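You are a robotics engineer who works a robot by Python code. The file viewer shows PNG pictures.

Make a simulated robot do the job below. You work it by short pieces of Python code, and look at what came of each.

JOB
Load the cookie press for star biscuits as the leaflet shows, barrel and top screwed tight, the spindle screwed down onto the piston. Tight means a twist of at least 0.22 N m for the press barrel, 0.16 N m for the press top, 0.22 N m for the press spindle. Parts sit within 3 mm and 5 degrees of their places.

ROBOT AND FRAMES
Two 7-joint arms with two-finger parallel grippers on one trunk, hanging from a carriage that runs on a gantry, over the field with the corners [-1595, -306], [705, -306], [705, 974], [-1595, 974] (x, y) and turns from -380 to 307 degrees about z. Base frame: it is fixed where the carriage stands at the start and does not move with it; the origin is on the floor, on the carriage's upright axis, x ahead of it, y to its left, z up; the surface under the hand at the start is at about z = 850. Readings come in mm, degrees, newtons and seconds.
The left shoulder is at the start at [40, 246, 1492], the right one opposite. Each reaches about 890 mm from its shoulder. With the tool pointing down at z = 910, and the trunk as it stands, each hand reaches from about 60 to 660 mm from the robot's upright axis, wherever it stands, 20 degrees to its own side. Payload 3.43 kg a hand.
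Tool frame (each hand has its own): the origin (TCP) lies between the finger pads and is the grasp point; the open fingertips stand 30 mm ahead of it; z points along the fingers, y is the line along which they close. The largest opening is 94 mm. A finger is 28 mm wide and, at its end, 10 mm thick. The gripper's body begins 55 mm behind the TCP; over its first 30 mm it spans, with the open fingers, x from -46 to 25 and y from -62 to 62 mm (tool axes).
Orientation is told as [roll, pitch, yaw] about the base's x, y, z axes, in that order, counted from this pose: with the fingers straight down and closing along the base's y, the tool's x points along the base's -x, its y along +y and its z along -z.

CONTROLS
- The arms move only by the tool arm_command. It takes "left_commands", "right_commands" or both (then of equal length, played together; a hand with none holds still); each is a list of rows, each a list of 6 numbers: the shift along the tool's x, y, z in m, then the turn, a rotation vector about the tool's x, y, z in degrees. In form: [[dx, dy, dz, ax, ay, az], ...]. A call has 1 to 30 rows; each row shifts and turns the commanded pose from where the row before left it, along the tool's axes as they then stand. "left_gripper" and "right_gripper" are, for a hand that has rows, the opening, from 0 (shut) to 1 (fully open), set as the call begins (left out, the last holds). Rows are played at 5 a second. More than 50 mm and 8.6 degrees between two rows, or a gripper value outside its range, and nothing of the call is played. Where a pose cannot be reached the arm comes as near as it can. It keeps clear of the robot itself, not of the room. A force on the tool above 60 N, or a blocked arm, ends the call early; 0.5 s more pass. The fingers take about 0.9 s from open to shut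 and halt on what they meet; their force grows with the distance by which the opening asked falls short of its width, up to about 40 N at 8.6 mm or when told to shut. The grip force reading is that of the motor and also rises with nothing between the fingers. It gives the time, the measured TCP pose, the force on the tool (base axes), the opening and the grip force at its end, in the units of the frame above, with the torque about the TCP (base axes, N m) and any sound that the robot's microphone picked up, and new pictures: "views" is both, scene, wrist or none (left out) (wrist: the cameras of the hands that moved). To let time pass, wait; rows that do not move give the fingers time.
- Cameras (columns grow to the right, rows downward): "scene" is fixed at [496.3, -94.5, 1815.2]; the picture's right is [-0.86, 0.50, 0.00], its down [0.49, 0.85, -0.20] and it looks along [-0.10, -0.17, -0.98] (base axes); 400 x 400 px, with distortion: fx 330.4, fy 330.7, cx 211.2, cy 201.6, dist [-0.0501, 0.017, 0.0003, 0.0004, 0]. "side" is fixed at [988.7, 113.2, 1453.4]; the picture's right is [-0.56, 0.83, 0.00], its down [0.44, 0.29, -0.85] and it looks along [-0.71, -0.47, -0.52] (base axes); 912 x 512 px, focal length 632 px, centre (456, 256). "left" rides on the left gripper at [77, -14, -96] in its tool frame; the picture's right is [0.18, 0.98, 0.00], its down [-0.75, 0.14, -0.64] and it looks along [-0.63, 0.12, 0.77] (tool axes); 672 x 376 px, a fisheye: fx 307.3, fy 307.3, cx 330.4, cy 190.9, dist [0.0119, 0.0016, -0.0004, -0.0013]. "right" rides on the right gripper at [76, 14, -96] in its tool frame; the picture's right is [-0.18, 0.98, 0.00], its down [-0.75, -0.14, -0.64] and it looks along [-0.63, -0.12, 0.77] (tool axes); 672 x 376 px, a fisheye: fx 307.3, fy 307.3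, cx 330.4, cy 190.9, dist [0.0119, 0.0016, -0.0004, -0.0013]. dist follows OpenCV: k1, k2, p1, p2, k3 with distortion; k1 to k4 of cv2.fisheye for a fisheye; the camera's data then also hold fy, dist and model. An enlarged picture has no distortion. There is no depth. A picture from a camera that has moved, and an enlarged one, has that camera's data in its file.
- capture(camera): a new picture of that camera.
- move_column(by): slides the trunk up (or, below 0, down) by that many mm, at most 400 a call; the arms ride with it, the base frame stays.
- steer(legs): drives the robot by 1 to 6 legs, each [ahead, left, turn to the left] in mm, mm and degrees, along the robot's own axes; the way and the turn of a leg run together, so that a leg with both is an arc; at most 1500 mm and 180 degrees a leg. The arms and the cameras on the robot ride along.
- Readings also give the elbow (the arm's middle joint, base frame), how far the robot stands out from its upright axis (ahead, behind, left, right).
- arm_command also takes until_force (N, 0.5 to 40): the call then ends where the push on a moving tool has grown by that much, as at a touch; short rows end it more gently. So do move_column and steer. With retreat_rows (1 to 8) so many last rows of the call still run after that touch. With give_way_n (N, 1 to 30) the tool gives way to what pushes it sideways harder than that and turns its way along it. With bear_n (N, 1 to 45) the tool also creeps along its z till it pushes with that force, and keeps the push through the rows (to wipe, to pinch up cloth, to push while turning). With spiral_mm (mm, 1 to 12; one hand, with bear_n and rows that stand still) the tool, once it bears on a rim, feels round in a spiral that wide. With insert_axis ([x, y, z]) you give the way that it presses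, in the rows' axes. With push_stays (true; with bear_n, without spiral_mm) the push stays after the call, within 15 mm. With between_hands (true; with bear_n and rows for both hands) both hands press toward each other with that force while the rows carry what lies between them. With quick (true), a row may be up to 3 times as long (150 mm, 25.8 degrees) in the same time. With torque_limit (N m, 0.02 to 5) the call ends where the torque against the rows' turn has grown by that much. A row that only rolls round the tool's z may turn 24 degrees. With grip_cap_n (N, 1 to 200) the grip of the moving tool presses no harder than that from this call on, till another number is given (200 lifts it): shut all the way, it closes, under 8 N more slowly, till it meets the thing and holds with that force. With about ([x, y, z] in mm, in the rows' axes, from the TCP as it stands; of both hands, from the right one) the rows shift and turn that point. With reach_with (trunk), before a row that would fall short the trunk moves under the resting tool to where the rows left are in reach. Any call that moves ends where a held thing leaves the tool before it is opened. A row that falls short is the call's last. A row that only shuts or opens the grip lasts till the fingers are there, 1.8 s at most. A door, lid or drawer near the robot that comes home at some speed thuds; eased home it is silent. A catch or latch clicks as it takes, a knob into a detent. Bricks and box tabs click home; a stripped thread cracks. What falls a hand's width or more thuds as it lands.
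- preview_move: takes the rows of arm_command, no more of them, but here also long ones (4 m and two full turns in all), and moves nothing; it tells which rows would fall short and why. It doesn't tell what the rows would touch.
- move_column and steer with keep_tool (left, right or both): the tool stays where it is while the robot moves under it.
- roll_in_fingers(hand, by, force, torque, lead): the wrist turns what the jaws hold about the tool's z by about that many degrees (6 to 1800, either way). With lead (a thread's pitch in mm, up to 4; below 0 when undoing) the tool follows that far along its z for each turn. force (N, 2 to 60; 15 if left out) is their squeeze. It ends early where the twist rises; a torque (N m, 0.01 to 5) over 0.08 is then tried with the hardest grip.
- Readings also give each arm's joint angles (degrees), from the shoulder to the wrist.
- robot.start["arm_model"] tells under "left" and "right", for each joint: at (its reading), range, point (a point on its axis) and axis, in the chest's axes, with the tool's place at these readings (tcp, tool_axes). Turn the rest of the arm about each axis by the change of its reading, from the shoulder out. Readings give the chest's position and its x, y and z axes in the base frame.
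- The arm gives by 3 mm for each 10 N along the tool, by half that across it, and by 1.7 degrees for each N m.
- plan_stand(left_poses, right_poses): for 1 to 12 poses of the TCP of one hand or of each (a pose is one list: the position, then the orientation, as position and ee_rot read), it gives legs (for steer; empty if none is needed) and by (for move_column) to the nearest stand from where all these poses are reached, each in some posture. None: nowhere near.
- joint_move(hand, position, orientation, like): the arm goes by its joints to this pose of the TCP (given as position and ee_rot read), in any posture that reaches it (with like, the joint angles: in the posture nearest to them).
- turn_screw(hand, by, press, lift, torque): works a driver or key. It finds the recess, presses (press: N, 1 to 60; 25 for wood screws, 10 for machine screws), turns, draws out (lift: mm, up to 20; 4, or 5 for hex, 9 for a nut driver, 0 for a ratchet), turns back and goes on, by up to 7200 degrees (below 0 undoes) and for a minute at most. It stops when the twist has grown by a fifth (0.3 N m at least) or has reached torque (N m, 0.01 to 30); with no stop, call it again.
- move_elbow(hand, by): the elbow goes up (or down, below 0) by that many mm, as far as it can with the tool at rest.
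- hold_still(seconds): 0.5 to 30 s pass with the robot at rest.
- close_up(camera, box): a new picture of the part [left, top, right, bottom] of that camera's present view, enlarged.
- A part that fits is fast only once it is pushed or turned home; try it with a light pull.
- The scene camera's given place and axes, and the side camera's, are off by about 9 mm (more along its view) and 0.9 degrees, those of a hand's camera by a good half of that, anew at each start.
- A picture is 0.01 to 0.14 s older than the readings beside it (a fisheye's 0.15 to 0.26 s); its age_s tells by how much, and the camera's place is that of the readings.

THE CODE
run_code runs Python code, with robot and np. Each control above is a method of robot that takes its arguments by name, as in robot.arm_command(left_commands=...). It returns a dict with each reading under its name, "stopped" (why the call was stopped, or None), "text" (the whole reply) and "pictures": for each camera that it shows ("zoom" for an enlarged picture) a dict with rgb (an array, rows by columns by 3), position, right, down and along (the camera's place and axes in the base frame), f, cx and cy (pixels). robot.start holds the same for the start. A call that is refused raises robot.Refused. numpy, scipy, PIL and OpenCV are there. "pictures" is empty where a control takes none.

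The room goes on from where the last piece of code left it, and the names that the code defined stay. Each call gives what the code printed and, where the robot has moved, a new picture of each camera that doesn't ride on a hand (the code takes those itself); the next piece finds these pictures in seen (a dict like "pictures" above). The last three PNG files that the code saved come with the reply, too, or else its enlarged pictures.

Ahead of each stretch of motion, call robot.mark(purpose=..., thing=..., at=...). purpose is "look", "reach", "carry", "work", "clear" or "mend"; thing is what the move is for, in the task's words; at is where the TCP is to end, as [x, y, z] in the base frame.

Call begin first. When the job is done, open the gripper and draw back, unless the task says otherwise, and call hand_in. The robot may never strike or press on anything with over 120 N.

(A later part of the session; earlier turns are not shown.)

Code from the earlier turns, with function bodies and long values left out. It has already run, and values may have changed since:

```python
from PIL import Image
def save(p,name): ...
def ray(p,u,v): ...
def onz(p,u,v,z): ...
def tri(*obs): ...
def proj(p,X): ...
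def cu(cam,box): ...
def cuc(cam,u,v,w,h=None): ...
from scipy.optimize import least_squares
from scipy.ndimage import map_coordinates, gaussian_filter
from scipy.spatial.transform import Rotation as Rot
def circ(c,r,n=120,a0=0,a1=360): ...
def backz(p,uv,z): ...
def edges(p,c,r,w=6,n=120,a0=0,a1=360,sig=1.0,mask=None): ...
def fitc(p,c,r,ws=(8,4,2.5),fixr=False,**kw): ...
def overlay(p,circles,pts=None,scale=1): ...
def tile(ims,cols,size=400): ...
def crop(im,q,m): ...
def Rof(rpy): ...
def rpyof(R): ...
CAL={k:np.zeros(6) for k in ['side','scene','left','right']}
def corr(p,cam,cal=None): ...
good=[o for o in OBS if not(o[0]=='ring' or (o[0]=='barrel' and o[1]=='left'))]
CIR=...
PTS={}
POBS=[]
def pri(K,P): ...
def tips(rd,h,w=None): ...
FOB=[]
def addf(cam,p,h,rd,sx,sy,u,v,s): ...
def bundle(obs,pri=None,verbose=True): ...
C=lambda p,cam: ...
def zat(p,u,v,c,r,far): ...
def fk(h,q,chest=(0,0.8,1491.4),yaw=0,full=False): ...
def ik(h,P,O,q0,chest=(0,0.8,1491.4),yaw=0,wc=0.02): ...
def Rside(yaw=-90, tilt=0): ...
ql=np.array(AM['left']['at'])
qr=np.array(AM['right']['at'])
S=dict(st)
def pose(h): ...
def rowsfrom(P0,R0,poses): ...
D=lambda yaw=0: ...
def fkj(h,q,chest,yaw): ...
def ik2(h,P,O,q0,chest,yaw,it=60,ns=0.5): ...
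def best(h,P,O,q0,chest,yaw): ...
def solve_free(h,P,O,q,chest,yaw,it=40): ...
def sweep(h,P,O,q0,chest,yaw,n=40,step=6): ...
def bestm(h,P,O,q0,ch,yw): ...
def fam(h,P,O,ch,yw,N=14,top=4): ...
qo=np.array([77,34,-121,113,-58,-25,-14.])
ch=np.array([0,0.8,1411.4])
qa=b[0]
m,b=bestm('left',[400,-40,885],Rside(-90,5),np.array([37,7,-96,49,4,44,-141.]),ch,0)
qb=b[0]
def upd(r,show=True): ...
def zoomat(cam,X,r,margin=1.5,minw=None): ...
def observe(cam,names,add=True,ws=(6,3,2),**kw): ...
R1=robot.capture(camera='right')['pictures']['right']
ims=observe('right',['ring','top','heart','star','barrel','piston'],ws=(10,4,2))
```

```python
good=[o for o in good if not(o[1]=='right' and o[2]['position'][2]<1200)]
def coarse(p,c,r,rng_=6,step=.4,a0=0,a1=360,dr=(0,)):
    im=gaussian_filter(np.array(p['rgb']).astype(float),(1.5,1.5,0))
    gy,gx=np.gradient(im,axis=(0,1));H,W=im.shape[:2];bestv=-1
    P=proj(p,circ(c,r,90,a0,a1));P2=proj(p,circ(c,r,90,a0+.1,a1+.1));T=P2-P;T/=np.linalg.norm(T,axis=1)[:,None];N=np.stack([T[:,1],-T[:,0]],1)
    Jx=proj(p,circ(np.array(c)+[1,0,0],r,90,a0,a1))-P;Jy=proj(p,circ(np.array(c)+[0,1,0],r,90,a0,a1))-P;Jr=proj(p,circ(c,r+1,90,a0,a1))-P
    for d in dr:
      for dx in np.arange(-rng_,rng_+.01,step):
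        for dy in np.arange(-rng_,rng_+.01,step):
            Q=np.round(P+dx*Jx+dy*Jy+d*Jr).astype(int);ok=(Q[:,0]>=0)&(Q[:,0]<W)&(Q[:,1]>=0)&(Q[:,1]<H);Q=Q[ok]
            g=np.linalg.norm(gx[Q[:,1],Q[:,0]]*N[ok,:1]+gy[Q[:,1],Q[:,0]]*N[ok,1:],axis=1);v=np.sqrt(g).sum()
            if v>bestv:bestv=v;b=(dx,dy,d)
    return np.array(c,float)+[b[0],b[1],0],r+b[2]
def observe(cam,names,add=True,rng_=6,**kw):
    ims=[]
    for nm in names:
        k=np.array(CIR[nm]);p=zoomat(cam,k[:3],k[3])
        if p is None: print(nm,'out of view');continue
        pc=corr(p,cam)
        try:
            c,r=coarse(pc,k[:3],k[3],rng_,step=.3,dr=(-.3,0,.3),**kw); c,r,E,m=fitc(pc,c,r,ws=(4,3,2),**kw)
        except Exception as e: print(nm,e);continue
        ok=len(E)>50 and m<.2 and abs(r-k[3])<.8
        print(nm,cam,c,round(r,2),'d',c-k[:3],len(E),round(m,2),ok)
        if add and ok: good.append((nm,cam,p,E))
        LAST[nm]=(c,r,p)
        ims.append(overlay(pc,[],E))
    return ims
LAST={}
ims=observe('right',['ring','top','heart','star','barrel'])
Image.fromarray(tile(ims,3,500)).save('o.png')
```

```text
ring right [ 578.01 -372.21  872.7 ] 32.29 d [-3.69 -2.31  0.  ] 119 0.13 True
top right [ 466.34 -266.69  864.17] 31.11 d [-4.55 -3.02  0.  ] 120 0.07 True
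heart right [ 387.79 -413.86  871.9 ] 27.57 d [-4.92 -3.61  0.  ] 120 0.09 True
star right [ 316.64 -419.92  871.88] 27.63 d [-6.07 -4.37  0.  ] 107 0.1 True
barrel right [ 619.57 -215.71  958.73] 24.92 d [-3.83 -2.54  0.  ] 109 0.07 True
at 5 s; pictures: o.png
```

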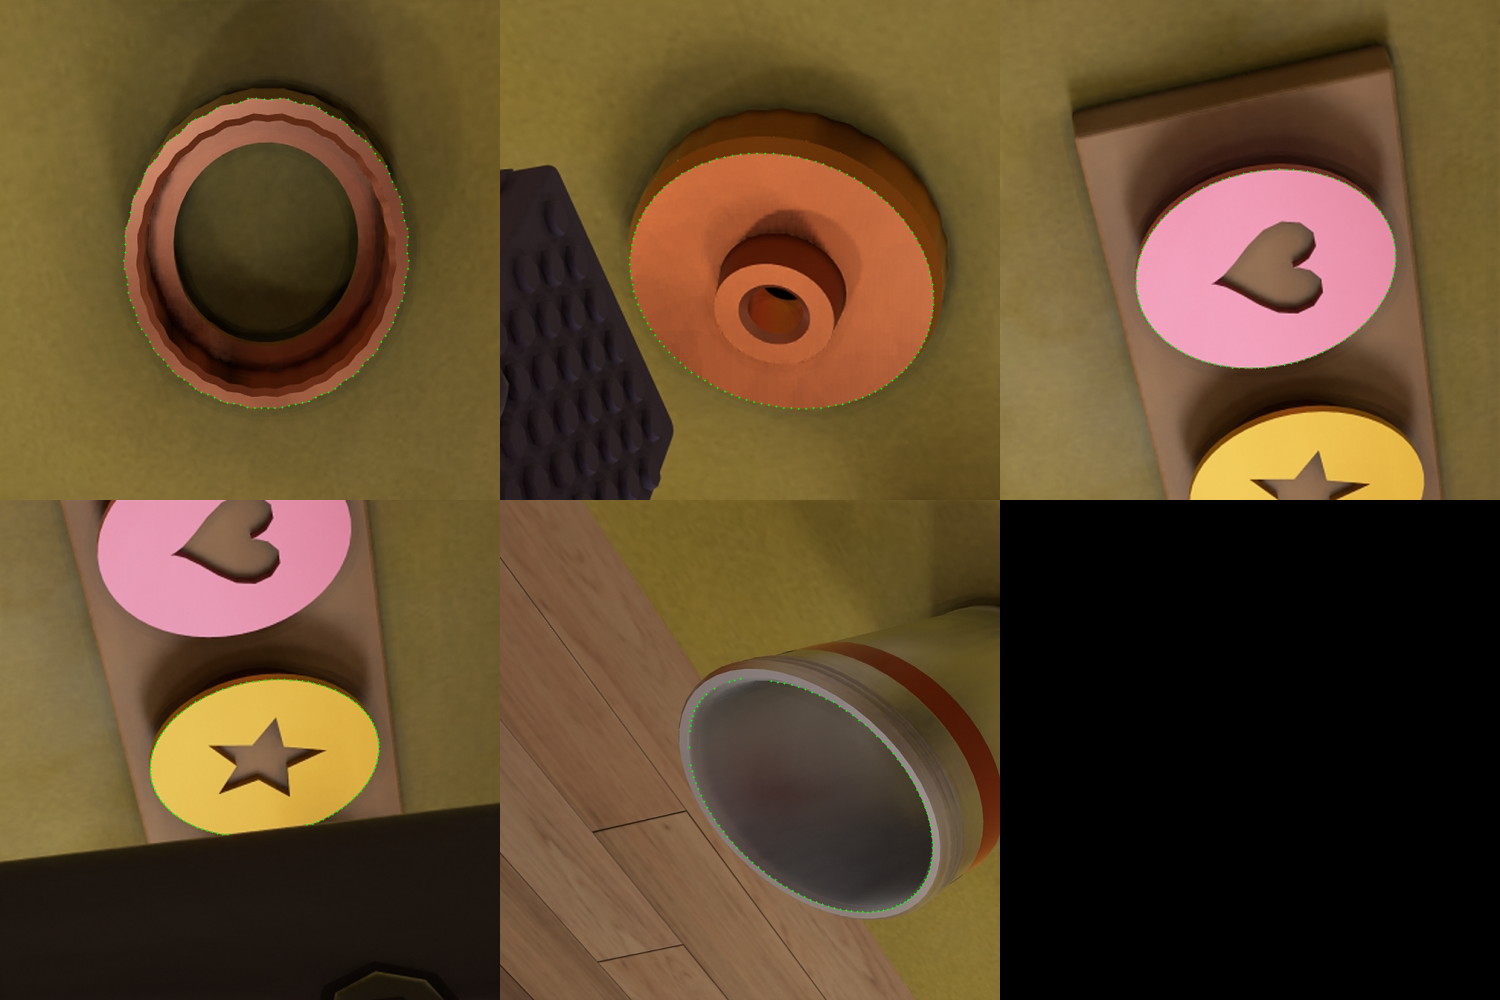

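```python
def pri(K,P): return [(K['star'][2]-K['heart'][2])/.1,(K['star'][2]-K['tree'][2])/.1,(K['white'][2]-853)/5]
bundle(good,pri)
```

```text
side [ 1.75  8.3  -7.27 -0.1  -0.2   0.43] [1.38 1.19 1.24 0.06 0.09 0.07]
scene [ 1.2  -0.96 -1.47  0.53 -0.06 -0.39] [2.27 2.72 1.59 0.16 0.13 0.09]
left [ 2.45  5.18  7.02  0.47 -0.78  0.58] [0.29 0.71 1.01 0.14 0.09 0.07]
right [ 0.96  3.94  0.12  0.54 -0.43 -0.12] [0.28 0.67 0.85 0.06 0.05 0.09]
barrel [ 621.1  -214.1   957.63   25.17] [0.39 0.31 1.01 0.08]
heart [ 390.24 -411.88  870.66   27.35] [0.21 0.17 1.09 0.07]
piston [ 283.38 -207.96  854.6    23.8 ] [0.44 0.5  1.09 0.09]
ring [ 579.14 -371.79  870.62   32.42] [0.16 0.18 1.09 0.07]
star [ 320.12 -417.25  870.65   27.35] [0.29 0.26 1.09 0.07]
top [ 468.46 -265.21  862.79   31.12] [0.19 0.18 1.05 0.06]
tree [ 250.08 -422.71  870.65   27.32] [0.42 0.39 1.1  0.1 ]
white [ 207.79 -307.21  852.65   50.08] [0.49 0.54 1.11 0.12]
fing [13.94  1.17 30.22] [0.16 0.2  0.93]
barrel side 0.14; barrel scene 0.1; top side 0.1; top scene 0.14; top left 0.17; top right 0.27; piston side 0.11; piston scene 0.12; star side 0.13; star scene 0.13; star right 0.36; heart side 0.1; heart scene 0.14; heart right 0.21; tree side 0.13; tree scene 0.14; white side 0.16; white scene 0.13; ring side 0.16; ring right 0.37; ring scene 0.14; ring left 0.17; ring right 0.35; top right 0.09; heart right 0.13; star right 0.33; barrel right 0.16; f side [-0.1  0.3]; f side [ 0.1 -1.1]; f side [-1.1  1. ]; f side [1.4 3. ]; f side [-0.8 -0. ]; f side [-0.6  1.5]; f right [0.  0.2]; f right [ 0.5 -2.1]; f right [0.3 2. ]; f right [1.1 1.4]; f left [-0.2 -0.5]; f left [0.3 0.3]; f left [0.3 0.3]; f left [0.6 1.4]
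at 5 s; pictures: none, as the robot has not moved
```

```python
def bundle(obs,pri=None,verbose=True):
    cams=list(CAL);names=sorted({o[0] for o in obs});pn=sorted({o[0] for o in POBS}|{'fing'})
    key=lambda p,cam:(cam,)+tuple(np.round(p['position'],0))
    ks=sorted({key(o[2],o[1]) for o in obs if o[1] in('left','right')})
    x0=np.concatenate([CAL[c] for c in cams]+[np.array(CIR[n],float) for n in names]+[np.array(PTS[n],float) for n in pn]+[np.zeros(6*len(ks))])
    def un(x):
        C={c:x[6*i:6*i+6] for i,c in enumerate(cams)};k=6*len(cams)
        K={n:x[k+4*i:k+4*i+4] for i,n in enumerate(names)};k+=4*len(names)
        P={n:x[k+3*i:k+3*i+3] for i,n in enumerate(pn)};k+=3*len(pn)
        N={n:x[k+6*i:k+6*i+6] for i,n in enumerate(ks)}
        return C,K,P,N
    def f(x,parts=False):
        C,K,P,N=un(x);r=[];lab=[];cache={}
        def cc(p,cam,nz=True):
            if (id(p),nz) not in cache: cache[id(p),nz]=corr(p,cam,C[cam]+(N.get(key(p,cam),0) if nz else 0))
            return cache[id(p),nz]
        for nm,cam,p,E in obs:
            X=backz(cc(p,cam),E,K[nm][2])
            e=np.linalg.norm(X[:,:2]-K[nm][:2],axis=1)-K[nm][3]
            r.append(e/0.25/np.sqrt(len(e)/4));lab.append((nm,cam,float(np.sqrt(np.mean(e**2)))))
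        for nm,cam,p,u,v,s in POBS:
            e=proj(cc(p,cam),P[nm])[0]-[u,v];r.append(e/s);lab.append((nm,cam,e.round(1)))
        a,b,c=P['fing']
        for cam,p,R,T,w,sx,sy,u,v,s in FOB:
            e=proj(cc(p,cam,False),T+R@[sx*a,sy*(w/2+b),c])[0]-[u,v];r.append(e/s/(1.5 if cam=='side' else 1));lab.append(('f',cam,e.round(1)))
        r.append((P['fing']-[14,0.5,30])/[1,1.5,1.])
        for c in cams:
            s=np.array([5,5,8,.55,.55,.55])*(1 if c in('side','scene') else .55);r.append(C[c]/s)
        for k in ks: r.append(N[k]/[.4,.4,.4,.1,.1,.1])
        if pri: r.append(np.array(pri(K,P)))
        return lab if parts else np.concatenate(r)
    Sx=least_squares(f,x0,loss='soft_l1',f_scale=2)
    sd=np.sqrt(np.diag(np.linalg.pinv(Sx.jac.T@Sx.jac)))
    C,K,P,N=un(Sx.x);Cs,Ks,Ps,_=un(sd)
    for c in cams: CAL[c]=C[c].copy()
    for n in names: CIR[n]=K[n].copy()
    for n in pn: PTS[n]=P[n].copy()
    if verbose:
        for c in cams: print(c,C[c],Cs[c])
        for n in names: print(n,K[n],Ks[n])
        for n in pn: print(n,P[n],Ps[n])
        for k in ks: print(k[0],np.array(k[1:]),N[k])
        print('; '.join(f'{a} {b} {np.round(c,2)}' for a,b,c in f(Sx.x,True) if a!='f'))
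bundle(good,pri)
robot.mark(purpose='reach',thing='press ring (to steady it at the table edge)',at=[400,-40,880])
r=upd(robot.joint_move(hand='left',position=[400,-40,960],orientation=[0,85,90],like=[float(a) for a in qb]))
```

```text
side [ 1.6   8.61 -7.48 -0.08 -0.19  0.42] [1.55 1.35 1.57 0.07 0.11 0.08]
scene [ 0.07 -2.96 -1.78  0.37 -0.02 -0.44] [2.38 2.89 1.85 0.17 0.14 0.11]
left [ 2.26  4.41  6.57  0.14 -0.67  0.46] [0.41 0.77 1.09 0.19 0.14 0.12]
right [ 0.78  3.66 -0.12  0.38 -0.32 -0.2 ] [0.44 0.7  0.96 0.12 0.14 0.11]
barrel [ 621.71 -213.81  957.95   25.16] [0.57 0.46 1.1  0.09]
heart [ 391.18 -411.13  871.44   27.32] [0.47 0.59 1.19 0.08]
piston [ 284.13 -207.57  855.14   23.79] [0.67 0.67 1.22 0.1 ]
ring [ 579.9  -370.88  871.59   32.37] [0.49 0.53 1.21 0.08]
star [ 321.14 -416.54  871.43   27.31] [0.54 0.64 1.2  0.08]
top [ 469.16 -264.6   863.43   31.09] [0.46 0.46 1.17 0.08]
tree [ 251.17 -421.98  871.42   27.29] [0.67 0.73 1.2  0.1 ]
white [ 208.76 -306.7   853.34   50.04] [0.74 0.78 1.24 0.14]
fing [14.    1.27 30.24] [0.16 0.26 0.93]
left [ 438.  -28. 1178.] [ 0.02 -0.16 -0.12  0.06 -0.05  0.04]
right [ 289. -376. 1260.] [ 0.    0.12 -0.01 -0.01  0.09 -0.07]
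right [ 651. -381. 1170.] [-0.09 -0.28 -0.02  0.09 -0.2   0.11]
barrel side 0.08; barrel scene 0.08; top side 0.08; top scene 0.12; top left 0.13; top right 0.1; piston side 0.11; piston scene 0.12; star side 0.11; star scene 0.13; star right 0.06; heart side 0.1; heart scene 0.13; heart right 0.08; tree side 0.13; tree scene 0.14; white side 0.16; white scene 0.13; ring side 0.13; ring right 0.15; ring scene 0.15; ring left 0.15; ring right 0.14; top right 0.05; heart right 0.04; star right 0.1; barrel right 0.09
time_s: 9.4
left_position: [399.6, -40.5, 959.8]
left_ee_rot: [0.8, 84.9, 90.8]
left_ft_force: [-0.1, -0.3, -0.5]
left_wrist_torque: [-0.01, 0.02, -0.01]
left_width: 94.3
left_gripper_force: 0.1
left_joint angles: [41.1, 21.3, -106.1, 59.6, 17.7, 46.9, -130.7]
left_elbow: [248.2, 341.1, 1238.8]
right_position: [574.8, -365.5, 1074.9]
right_ee_rot: [0.0, 0.0, 179.9]
right_ft_force: [0.2, 0.6, 0.5]
right_wrist_torque: [0.01, -0.01, 0.0]
right_width: 94.0
right_gripper_force: 0.0
right_joint angles: [88.6, 37.6, -119.8, 65.2, -61.2, 11.5, -59.1]
right_elbow: [326.1, -429.2, 1472.8]
trunk travel left (down, up): [-725.0, 56.0]
robot x, y, heading: [3.7, 0.1, 0.1]
stands out: [679.0, 94.0, 421.0, 510.0]
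chest position: [0.0, 0.8, 1491.1]
chest axes: [[1.0, 0.0, 0.0], [0.0, 1.0, 0.0], [0.0, 0.0, 1.0]]
at 9 s; pictures: scene, side
```

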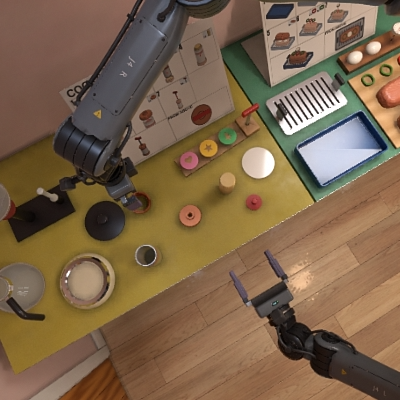

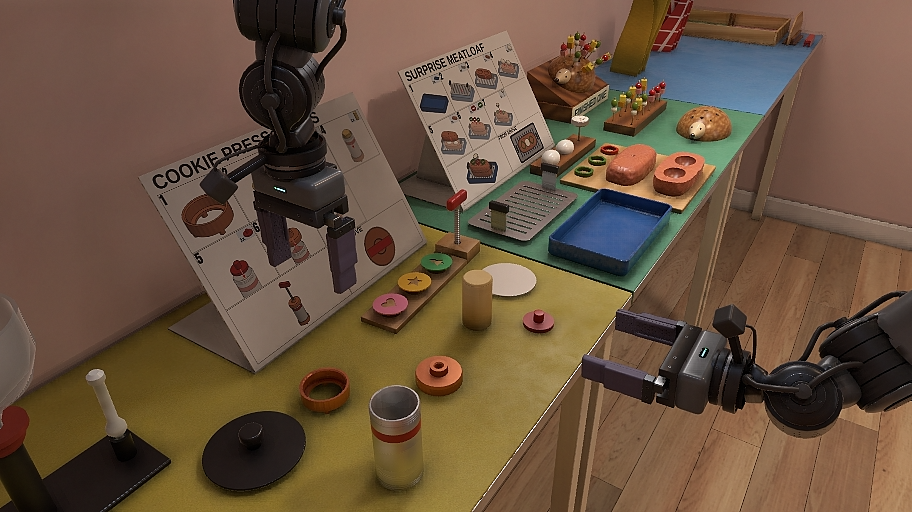

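```python
L1=robot.capture(camera='left')['pictures']['left']
ims=observe('left',['top','piston','heart','star','white'],rng_=7)
Image.fromarray(tile([np.array(L1['rgb'])]+ims,3,500)).save('o.png')
robot.mark(purpose='reach',thing='press ring',at=[580,-371,885])
r=upd(robot.move_column(by=-80))
```

```text
top left [ 468.51 -267.19  863.43] 31.29 d [-0.65 -2.59  0.  ] 110 0.04 True
piston left [ 282.4  -209.76  855.14] 24.13 d [-1.73 -2.19  0.  ] 76 0.05 True
heart left [ 389.83 -415.29  871.44] 27.56 d [-1.35 -4.16  0.  ] 119 0.06 True
star left [ 318.42 -420.8   871.43] 28.23 d [-2.72 -4.26  0.  ] 45 0.09 False
white left [ 206.28 -309.76  853.34] 50.54 d [-2.48 -3.06  0.  ] 112 0.12 True
time_s: 11.0
left_position: [400.4, -39.5, 880.1]
left_ee_rot: [0.9, 84.9, 90.9]
left_ft_force: [-0.9, -0.9, -0.2]
left_wrist_torque: [-0.01, -0.01, -0.01]
left_width: 94.3
left_gripper_force: 0.1
left_joint angles: [40.5, 21.7, -104.2, 60.0, 15.1, 47.0, -132.7]
left_elbow: [246.2, 338.7, 1157.8]
right_position: [575.4, -365.2, 995.4]
right_ee_rot: [0.0, 0.0, 179.9]
right_ft_force: [0.3, -0.3, -0.6]
right_wrist_torque: [0.01, 0.03, 0.03]
right_width: 94.0
right_gripper_force: 0.1
right_joint angles: [88.1, 37.7, -118.8, 64.9, -61.8, 10.9, -59.6]
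right_elbow: [322.6, -432.8, 1389.8]
trunk travel left (down, up): [-645.0, 136.0]
robot x, y, heading: [3.7, 0.1, 0.1]
stands out: [680.0, 94.0, 422.0, 511.0]
chest position: [0.3, -0.1, 1412.5]
chest axes: [[1.0, 0.0, 0.0001], [0.0, 1.0, -0.0001], [-0.0001, 0.0001, 1.0]]
at 11 s; pictures: scene, side, o.png
```

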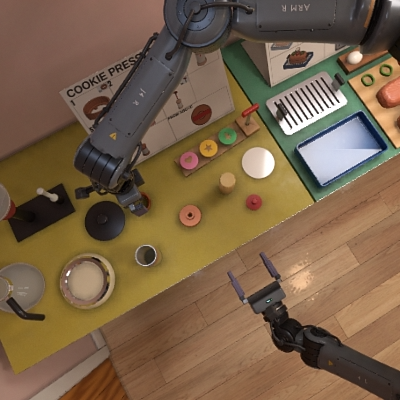

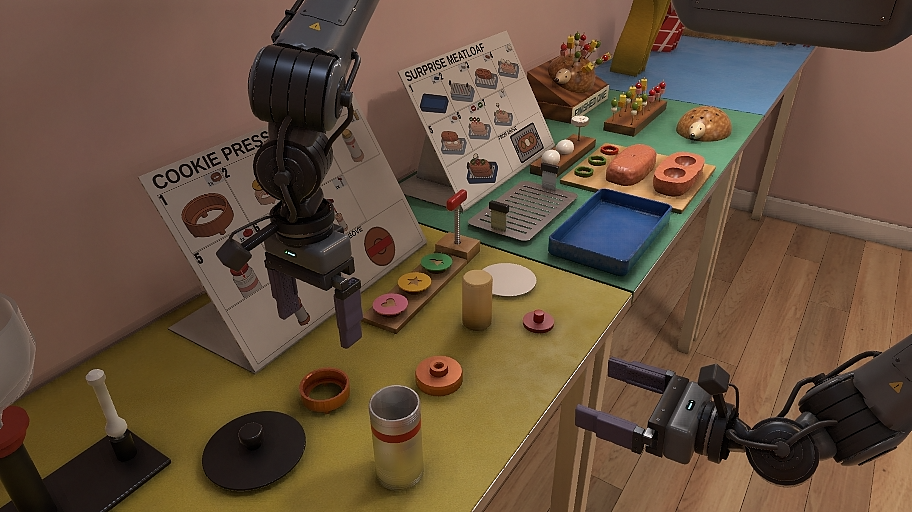

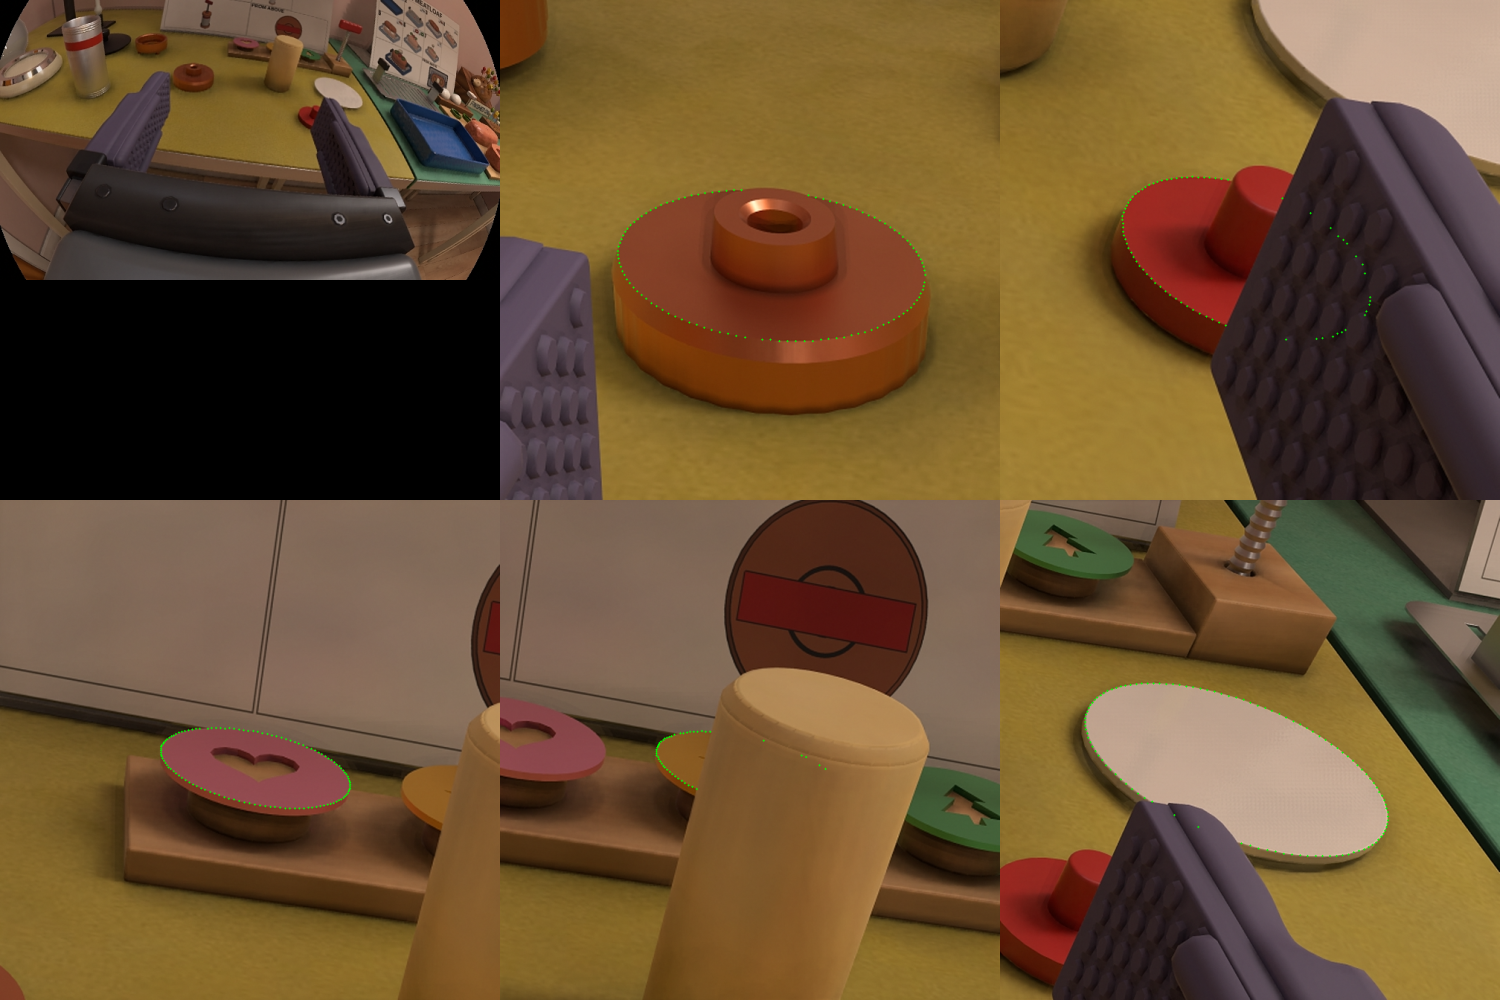

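```python
good=[o for o in good if not(o[0]=='piston' and o[1]=='left')]
ims=observe('right',['ring','barrel','top'],rng_=4)+observe('left',['top'],rng_=7)
Image.fromarray(tile(ims,4,400)).save('o.png')
bundle(good,pri)
seq=[([580,-371,886],D(180)),([580,-371,930],D(180)),([400,-163,930],D(180)),([400,-163,884],D(180)),([400,-163,1000],D(180)),([323,-415,1000],D(180)),([323,-415,897],D(180)),([400,-163,930],D(180)),([623,-213,1020],D(180)),([623,-213,955],D(180)),([400,-163,1000],D(180)),([333,-288,950],D(180)),([400,-163,1090],D(180)),([286,-206,890],D(180)),([400,-163,1000],D(180)),([180,-426,1020],D(180)),([180,-426,975],D(180)),([180,-426,1010],D(180)),([400,-163,1110],D(180))]
r=robot.preview_move(right_commands=rowsfrom(*pose('right'),seq)); print(r['text'])
```

```text
ring right [ 578.84 -369.08  871.59] 32.83 d [-1.06  1.8   0.  ] 116 0.13 True
barrel right [ 619.94 -209.94  957.95] 25.48 d [-1.76  3.87  0.  ] 59 0.12 True
top right [ 466.5  -260.93  863.43] 31.58 d [-2.66  3.67  0.  ] 81 0.04 True
top left [ 470.47 -272.14  863.43] 31.8 d [ 1.31 -7.54  0.  ] 104 0.06 True
side [ 2.55  8.15 -5.59 -0.08 -0.23  0.42] [1.28 1.06 1.38 0.07 0.09 0.06]
scene [ 2.1  -4.26 -0.05  0.29 -0.14 -0.47] [2.24 2.81 1.61 0.17 0.13 0.09]
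left [ 2.45  4.47  6.73  0.11 -0.75  0.4 ] [0.31 0.36 0.73 0.09 0.09 0.08]
right [ 0.31  3.73  0.3   0.38 -0.15 -0.13] [0.39 0.46 0.66 0.1  0.12 0.09]
barrel [ 620.87 -213.54  958.75   25.06] [0.43 0.39 0.47 0.08]
heart [ 391.48 -410.18  872.93   27.22] [0.37 0.43 0.49 0.07]
piston [ 284.64 -207.41  856.57   23.7 ] [0.52 0.49 0.58 0.1 ]
ring [ 579.58 -370.06  873.     32.31] [0.37 0.39 0.48 0.07]
star [ 321.7  -415.6   872.92   27.2 ] [0.43 0.46 0.5  0.08]
top [ 469.11 -264.03  864.97   30.98] [0.31 0.33 0.43 0.06]
tree [ 252.03 -421.03  872.93   27.18] [0.53 0.54 0.51 0.1 ]
white [ 209.77 -306.17  854.93   49.86] [0.58 0.57 0.56 0.12]
fing [13.95  1.08 29.93] [0.16 0.23 0.49]
left [ 415.   48. 1044.] [-0.2  -0.21 -0.15  0.01 -0.09  0.  ]
left [415.  49. 966.] [ 0.01  0.23  0.09 -0.04  0.03 -0.02]
left [ 438.  -28. 1178.] [-0.04 -0.22 -0.17  0.11 -0.04  0.04]
right [ 289. -376. 1260.] [ 0.05  0.19 -0.03 -0.04  0.09 -0.05]
right [ 651. -381. 1170.] [-0.24  0.02 -0.05  0.02 -0.38  0.01]
right [ 651. -380. 1092.] [ 0.23 -0.54  0.12  0.12  0.08  0.11]
barrel side 0.11; barrel scene 0.11; top side 0.09; top scene 0.1; top left 0.14; top right 0.11; piston side 0.11; piston scene 0.12; star side 0.12; star scene 0.13; star right 0.06; heart side 0.1; heart scene 0.13; heart right 0.08; tree side 0.12; tree scene 0.13; white side 0.17; white scene 0.16; ring side 0.16; ring right 0.13; ring scene 0.15; ring left 0.15; ring right 0.2; top right 0.13; heart right 0.05; star right 0.09; barrel right 0.12; top left 0.08; heart left 0.08; white left 0.11; ring right 0.31; barrel right 0.28; top right 0.24; top left 0.1
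every row is in reach
at 11 s; pictures: scene, side, o.png
```

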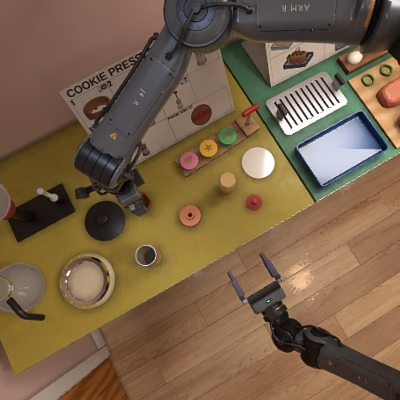

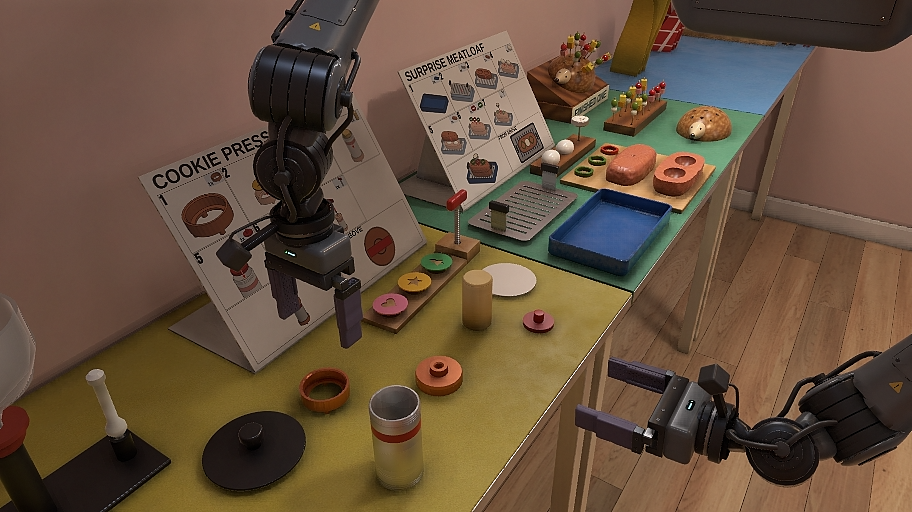

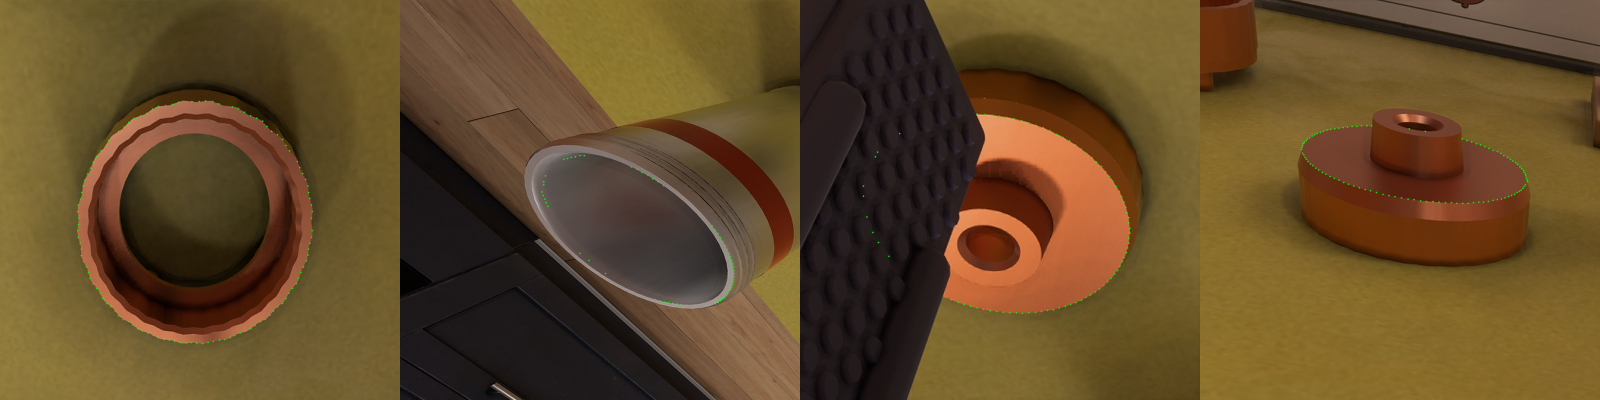

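```python
good=[o for o in good if not(o[0]=='barrel' and o[1]=='right' and o[2]['position'][2]<1100)]
bundle(good,pri,False); 
for k,v in CIR.items(): print(k,v)
from scipy.spatial.transform import Slerp
def path(h,wps,vmax=32,wmax=7,rad=25,n=None,start=None,ramp=3,nmin=2):
    """smooth poses through waypoints [(P,R)], corners rounded, eased in and out"""
    P0,R0=start or pose(h)
    Ps=[P0]+[np.array(w[0],float) for w in wps];Rs=[R0]+[w[1] for w in wps]
    seg=[max(np.linalg.norm(Ps[i+1]-Ps[i]),np.degrees(Rot.from_matrix(Rs[i].T@Rs[i+1]).magnitude())*vmax/wmax,1e-3) for i in range(len(wps))]
    s=np.r_[0,np.cumsum(seg)];L=s[-1];sl=Slerp(s,Rot.from_matrix(np.array(Rs)));Ps=np.array(Ps)
    lin=lambda t:np.array([np.interp(t,s,Ps[:,k]) for k in range(3)])
    def at(t):
        for i in range(1,len(s)-1):
            r=min(rad,seg[i-1]/2,seg[i]/2)
            if abs(t-s[i])<r:
                u=(t-s[i]+r)/(2*r);return (1-u)**2*lin(s[i]-r)+2*u*(1-u)*Ps[i]+u*u*lin(s[i]+r)
        return lin(t)
    def prof(N):
        k=np.arange(N)+.5;return np.minimum(1,np.minimum(k,N-k)/ramp)
    N=nmin
    while prof(N).sum()*vmax<L: N+=1
    N=n or N
    v=prof(N);T=np.minimum(np.cumsum(v)/v.sum()*L,L)
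    return [(at(t),sl(t).as_matrix()) for t in T]
def go(right=None,left=None,rg=None,lg=None,still=0,show=True,**kw):
    a={};N=max(len(right or []),len(left or []))+still
    for h,p,g in(('right',right,rg),('left',left,lg)):
        if p is None and g is None: continue
        rows=rowsfrom(*pose(h),p or []);rows+=[[0.]*6]*(N-len(rows));a[h+'_commands']=rows
        if g is not None:a[h+'_gripper']=float(g)
    r=upd(robot.arm_command(**a,**kw),False)
    if show: brief(r)
    return r
def brief(r=None):
    if r is not None:
        keys=set(r)
        print(' | '.join(l for l in r['text'].split('\n') if l.split(':')[0] not in keys or l.startswith('stopped')), '' if not r.get('stopped') else 'STOP '+str(r['stopped']))
    for h in('right','left'):
        print(h,S[h+'_position'],S[h+'_ee_rot'],'F',S[h+'_ft_force'],'T',S[h+'_wrist_torque'],'w',S[h+'_width'],'g',S[h+'_gripper_force'],'q',S[h+'_joint angles'])
    print('t',S['time_s'],'chest',S['chest position'])
rc=CIR['ring'][:3]
r=go(right=path('right',[([rc[0],rc[1],935],D(180)),([rc[0],rc[1],886],D(180))],vmax=26),rg=0.88)
ims=observe('right',['ring'],add=False,rng_=3)
R2=robot.capture(camera='right')['pictures']['right']
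Image.fromarray(tile([np.array(R2['rgb'])]+ims,2,672)).save('o.png')
```

```text
barrel [ 621.2  -213.51  958.94   25.09]
top [ 469.16 -264.12  864.92   30.99]
piston [ 284.69 -207.43  856.62   23.71]
star [ 321.73 -415.69  872.94   27.21]
heart [ 391.53 -410.26  872.95   27.22]
tree [ 251.98 -421.14  872.95   27.2 ]
white [ 209.7  -306.25  854.94   49.9 ]
ring [ 579.63 -370.08  873.02   32.3 ]
 
right [579.2, -371.3, 884.1] [0.0, 0.0, 179.9] F [0.4, 0.5, -0.3] T [0.02, 0.01, 0.02] w 82.9 g 0.0 q [74.0, 27.6, -121.1, 43.8, -51.7, 15.7, -64.3]
left [400.0, -39.7, 879.7] [1.0, 84.9, 91.0] F [0.1, -0.7, -0.2] T [-0.02, 0.03, -0.03] w 94.3 g 0.1 q [40.5, 21.6, -104.2, 59.9, 15.1, 47.1, -132.7]
t 13.1 chest [0.2, -0.1, 1412.5]
ring right [ 579.18 -370.04  873.02] 32.35 d [-0.45  0.04  0.  ] 115 0.13 True
at 13 s; pictures: scene, side, o.png
```

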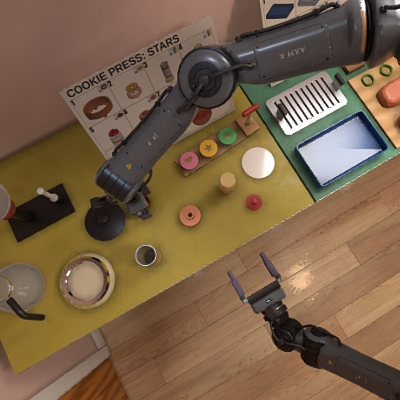

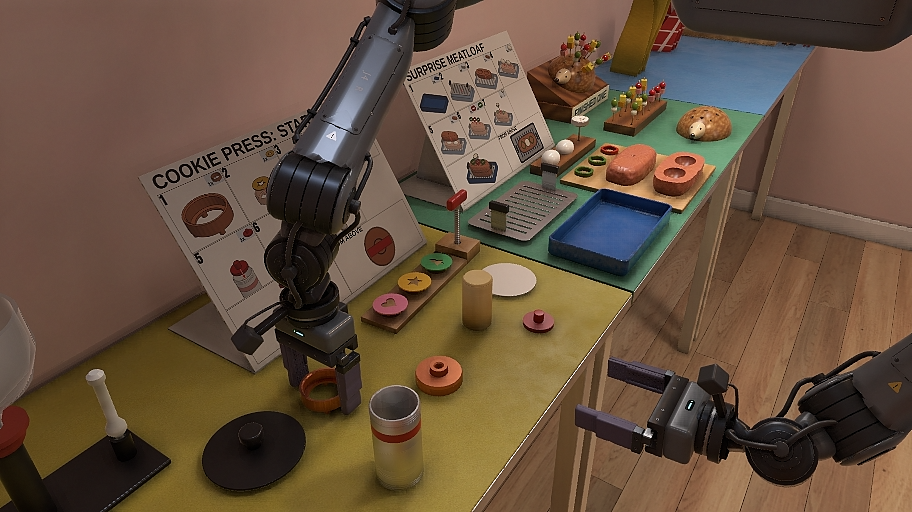

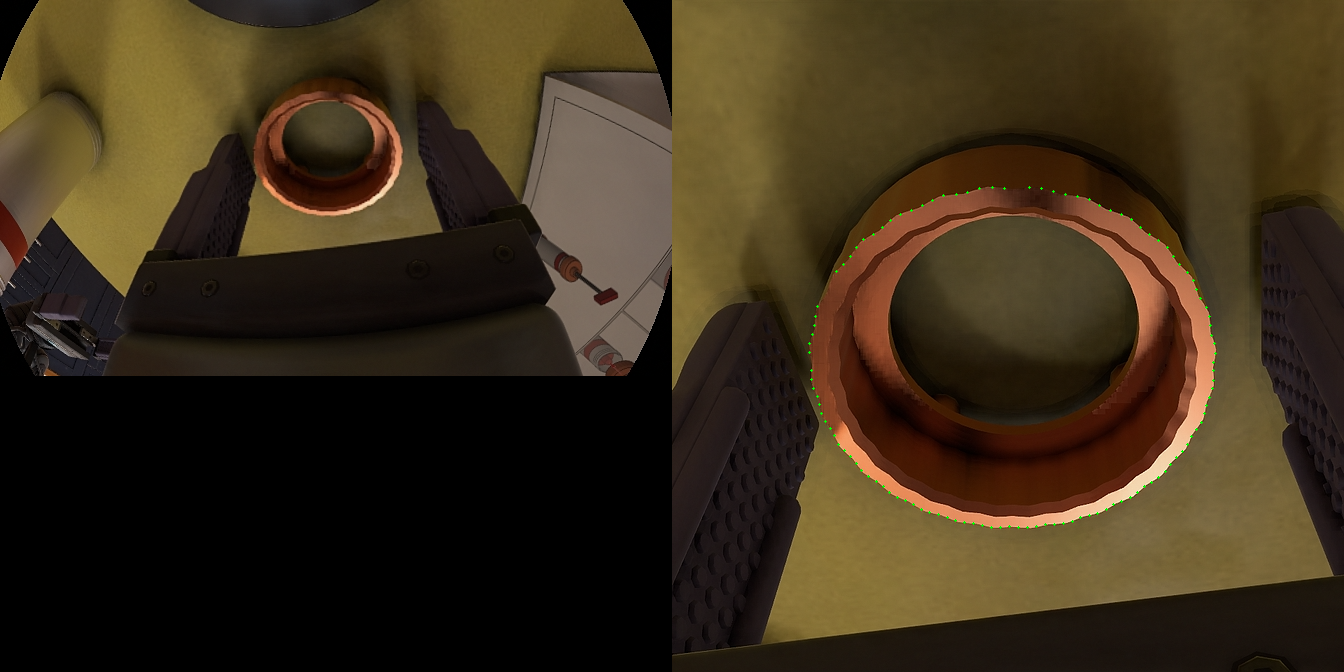

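```python
r=go(rg=0,still=1,grip_cap_n=20)
W=np.array([400.,-163.])
robot.mark(purpose='carry',thing='press ring',at=[400,-163,884])
P,_=pose('right')
if 60<S['right_width']<67:
    r=go(right=path('right',[([P[0],P[1],935],D(180)),([W[0],W[1],935],D(180)),([W[0],W[1],890],D(180))],vmax=34,rad=30),still=0)
```

```text
right [579.3, -371.3, 884.2] [0.0, 0.0, 179.9] F [-0.2, 0.1, 0.9] T [0.0, 0.04, -0.02] w 64.0 g 17.9 q [74.0, 27.6, -121.1, 43.8, -51.7, 15.7, -64.3]
left [400.0, -39.7, 879.7] [1.0, 84.9, 91.0] F [-0.9, -0.3, -0.3] T [0.03, 0.0, 0.01] w 94.3 g 0.1 q [40.5, 21.6, -104.2, 59.9, 15.1, 47.1, -132.7]
t 14.4 chest [0.2, -0.1, 1412.4]
 
right [398.3, -162.9, 890.8] [-0.1, 0.0, 179.9] F [0.5, 0.1, -0.8] T [0.01, -0.04, -0.02] w 64.0 g 17.9 q [73.7, 30.6, -116.0, 96.3, -56.8, -17.5, -26.2]
left [400.3, -40.0, 879.4] [1.1, 84.8, 91.1] F [-0.1, -0.6, -0.3] T [-0.01, 0.0, 0.03] w 94.3 g 0.0 q [40.6, 21.8, -104.3, 60.2, 15.1, 46.9, -132.7]
t 17.6 chest [-0.0, -0.2, 1411.5]
at 18 s; pictures: scene, side
```

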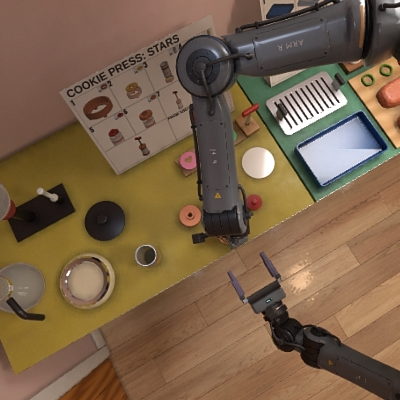

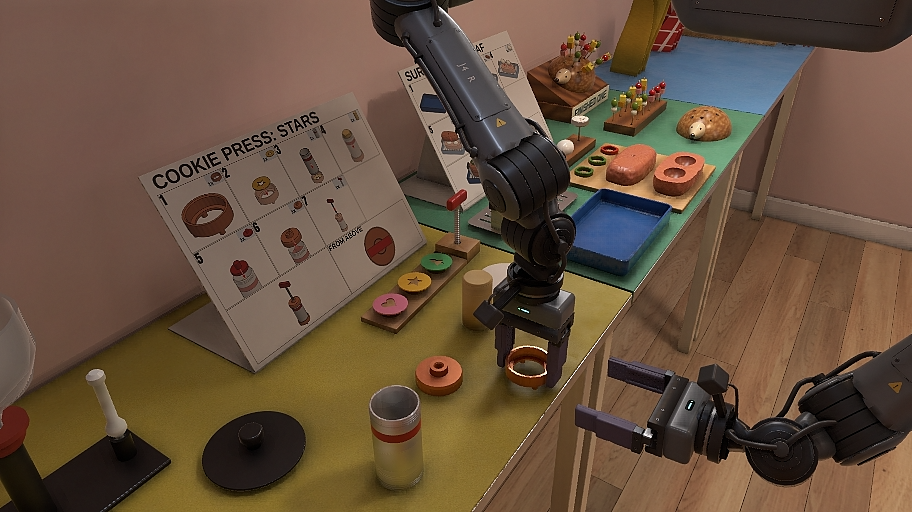

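```python
r=upd(robot.arm_command(right_commands=[[0,0,.0015,0,0,0]]*7,until_force=3),False); brief(r)
P,_=pose('right')
CIR['ringW']=np.array([P[0],P[1],873,32.3])
ims=observe('right',['ringW'],add=False,rng_=3)+observe('left',['ringW'],add=False,rng_=4)+observe('side',['ringW'],add=False,rng_=3)
Image.fromarray(tile(ims,3,600)).save('o.png')
```

```text
stopped in row 6 (right hand): the force on the tool changed by as much as was asked; the commanded pose now lies on the row's line, as far along as the tool got STOP stopped in row 6 (right hand): the force on the tool changed by as much as was asked; the commanded pose now lies on the row's line, as far along as the tool got
right [398.2, -164.1, 884.9] [0.0, 0.0, 179.9] F [0.1, 0.6, 1.1] T [-0.03, 0.03, 0.01] w 64.0 g 17.7 q [73.0, 30.3, -116.2, 95.4, -56.2, -17.6, -26.8]
left [400.4, -40.2, 879.4] [1.1, 84.8, 91.1] F [-0.2, 0.0, -0.2] T [-0.01, 0.0, 0.0] w 94.3 g 0.1 q [40.6, 21.7, -104.3, 60.2, 15.1, 47.0, -132.7]
t 19.3 chest [0.1, -0.3, 1411.5]
ringW right [ 396.62 -163.74  873.  ] 32.7 d [-1.58  0.36  0.  ] 114 0.12 True
ringW left [ 398.16 -163.49  873.  ] 32.17 d [-0.04  0.61  0.  ] 70 0.13 True
ringW side [ 398.78 -163.93  873.  ] 32.28 d [0.58 0.17 0.  ] 88 0.13 True
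at 19 s; pictures: scene, side, o.png
```

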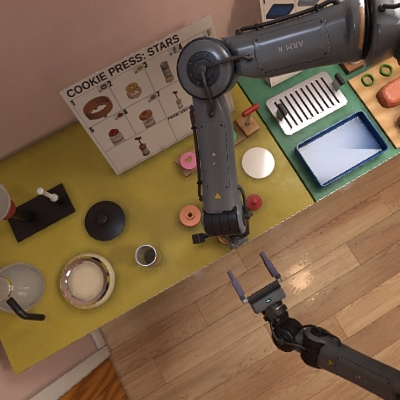

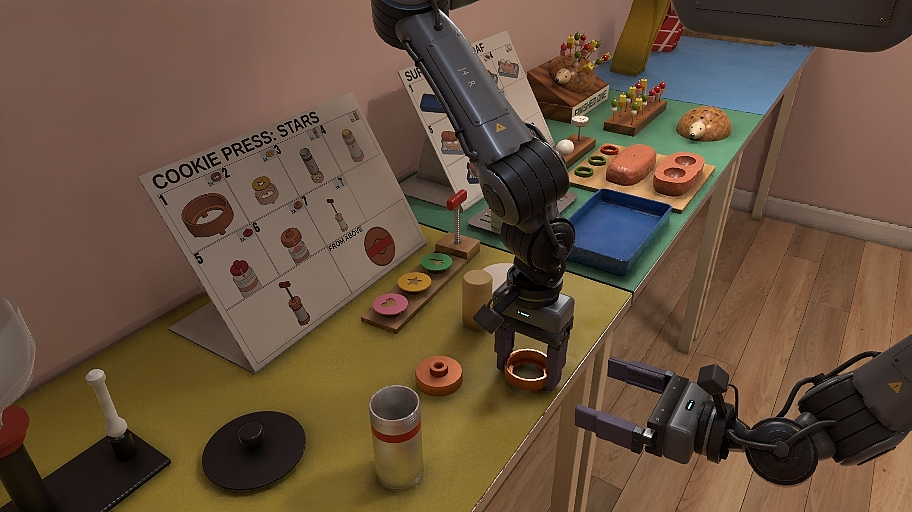

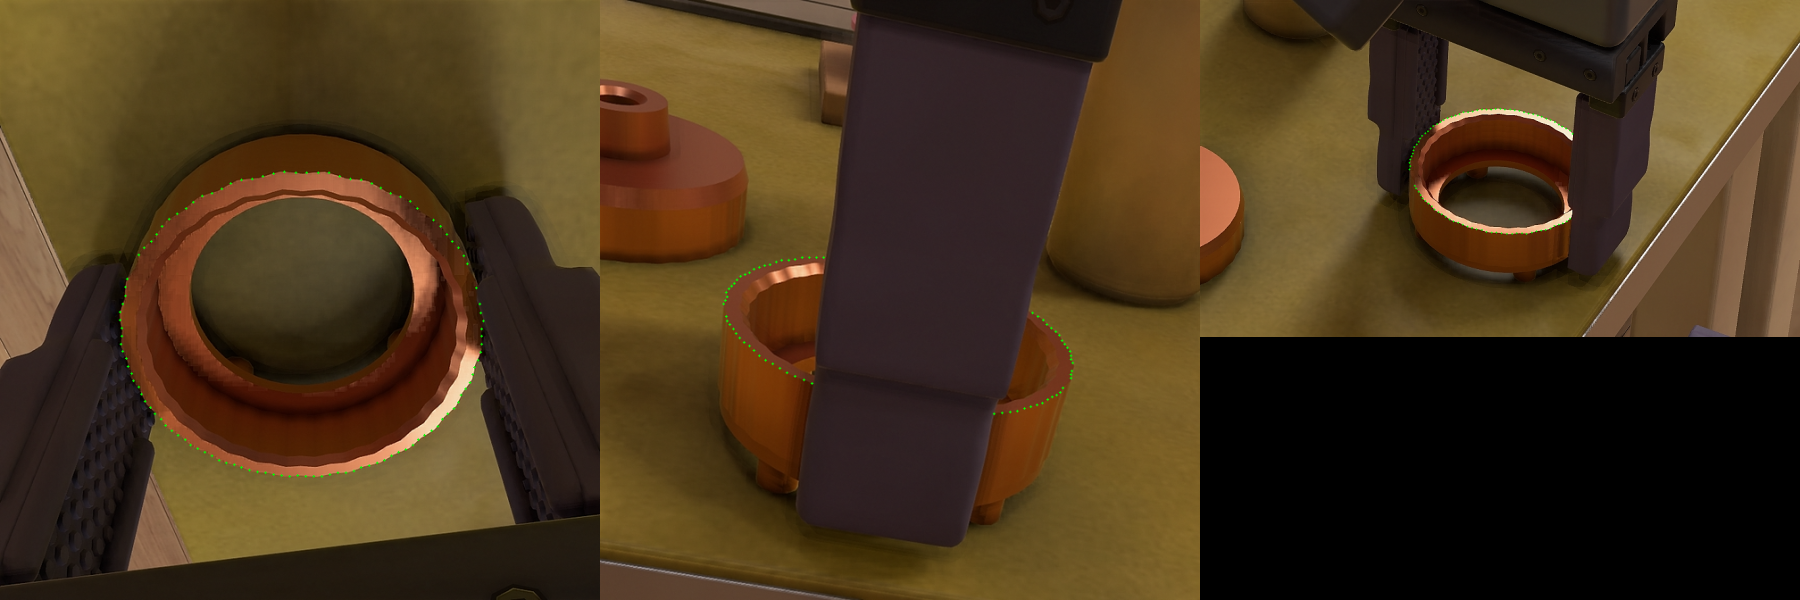

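```python
robot.mark(purpose='clear',thing='press ring',at=[398,-164,935])
r=go(rg=0.78,still=1,show=False)
sc=CIR['star'][:3]
robot.mark(purpose='reach',thing='star disc (right hand); press ring, to hold it (left hand)',at=[float(sc[0]),float(sc[1]),899])
pr=path('right',[([398,-164,938],D(180)),([392,-350,938],D(180)),([sc[0],sc[1],938],D(180)),([sc[0],sc[1],908],D(180))],vmax=34,rad=45)
pl=path('left',[([398.2,-149.7,871],Rside(-90,5))],vmax=18)
pl=[pose('left')]*3+pl
r=go(right=pr,left=pl,lg=0.85)
ims=observe('right',['star'],add=True,rng_=3)+observe('left',['ringW'],add=False,rng_=4)
R2=robot.capture(camera='right')['pictures']['right'];L2=robot.capture(camera='left')['pictures']['left']
Image.fromarray(tile([np.array(R2['rgb']),np.array(L2['rgb'])]+ims,2,672)).save('o.png')
```

```text
right [322.8, -415.9, 908.9] [-0.2, 0.0, -179.7] F [0.1, 0.2, 0.2] T [0.01, 0.03, -0.06] w 72.9 g 0.0 q [79.2, 71.3, -124.8, 107.3, -46.9, -15.4, -59.6]
left [397.7, -150.5, 872.8] [1.0, 84.9, 91.1] F [1.1, 0.2, 0.5] T [0.01, 0.0, -0.02] w 80.1 g 0.1 q [38.3, 5.7, -102.9, 46.8, 13.5, 44.1, -132.6]
t 23.2 chest [0.6, -1.0, 1410.7]
star right [ 321.41 -416.86  872.94] 27.01 d [-0.32 -1.17  0.  ] 120 0.03 True
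ringW left [ 398.45 -164.44  873.  ] 32.26 d [ 0.25 -0.34  0.  ] 117 0.11 True
at 23 s; pictures: scene, side, o.png
```

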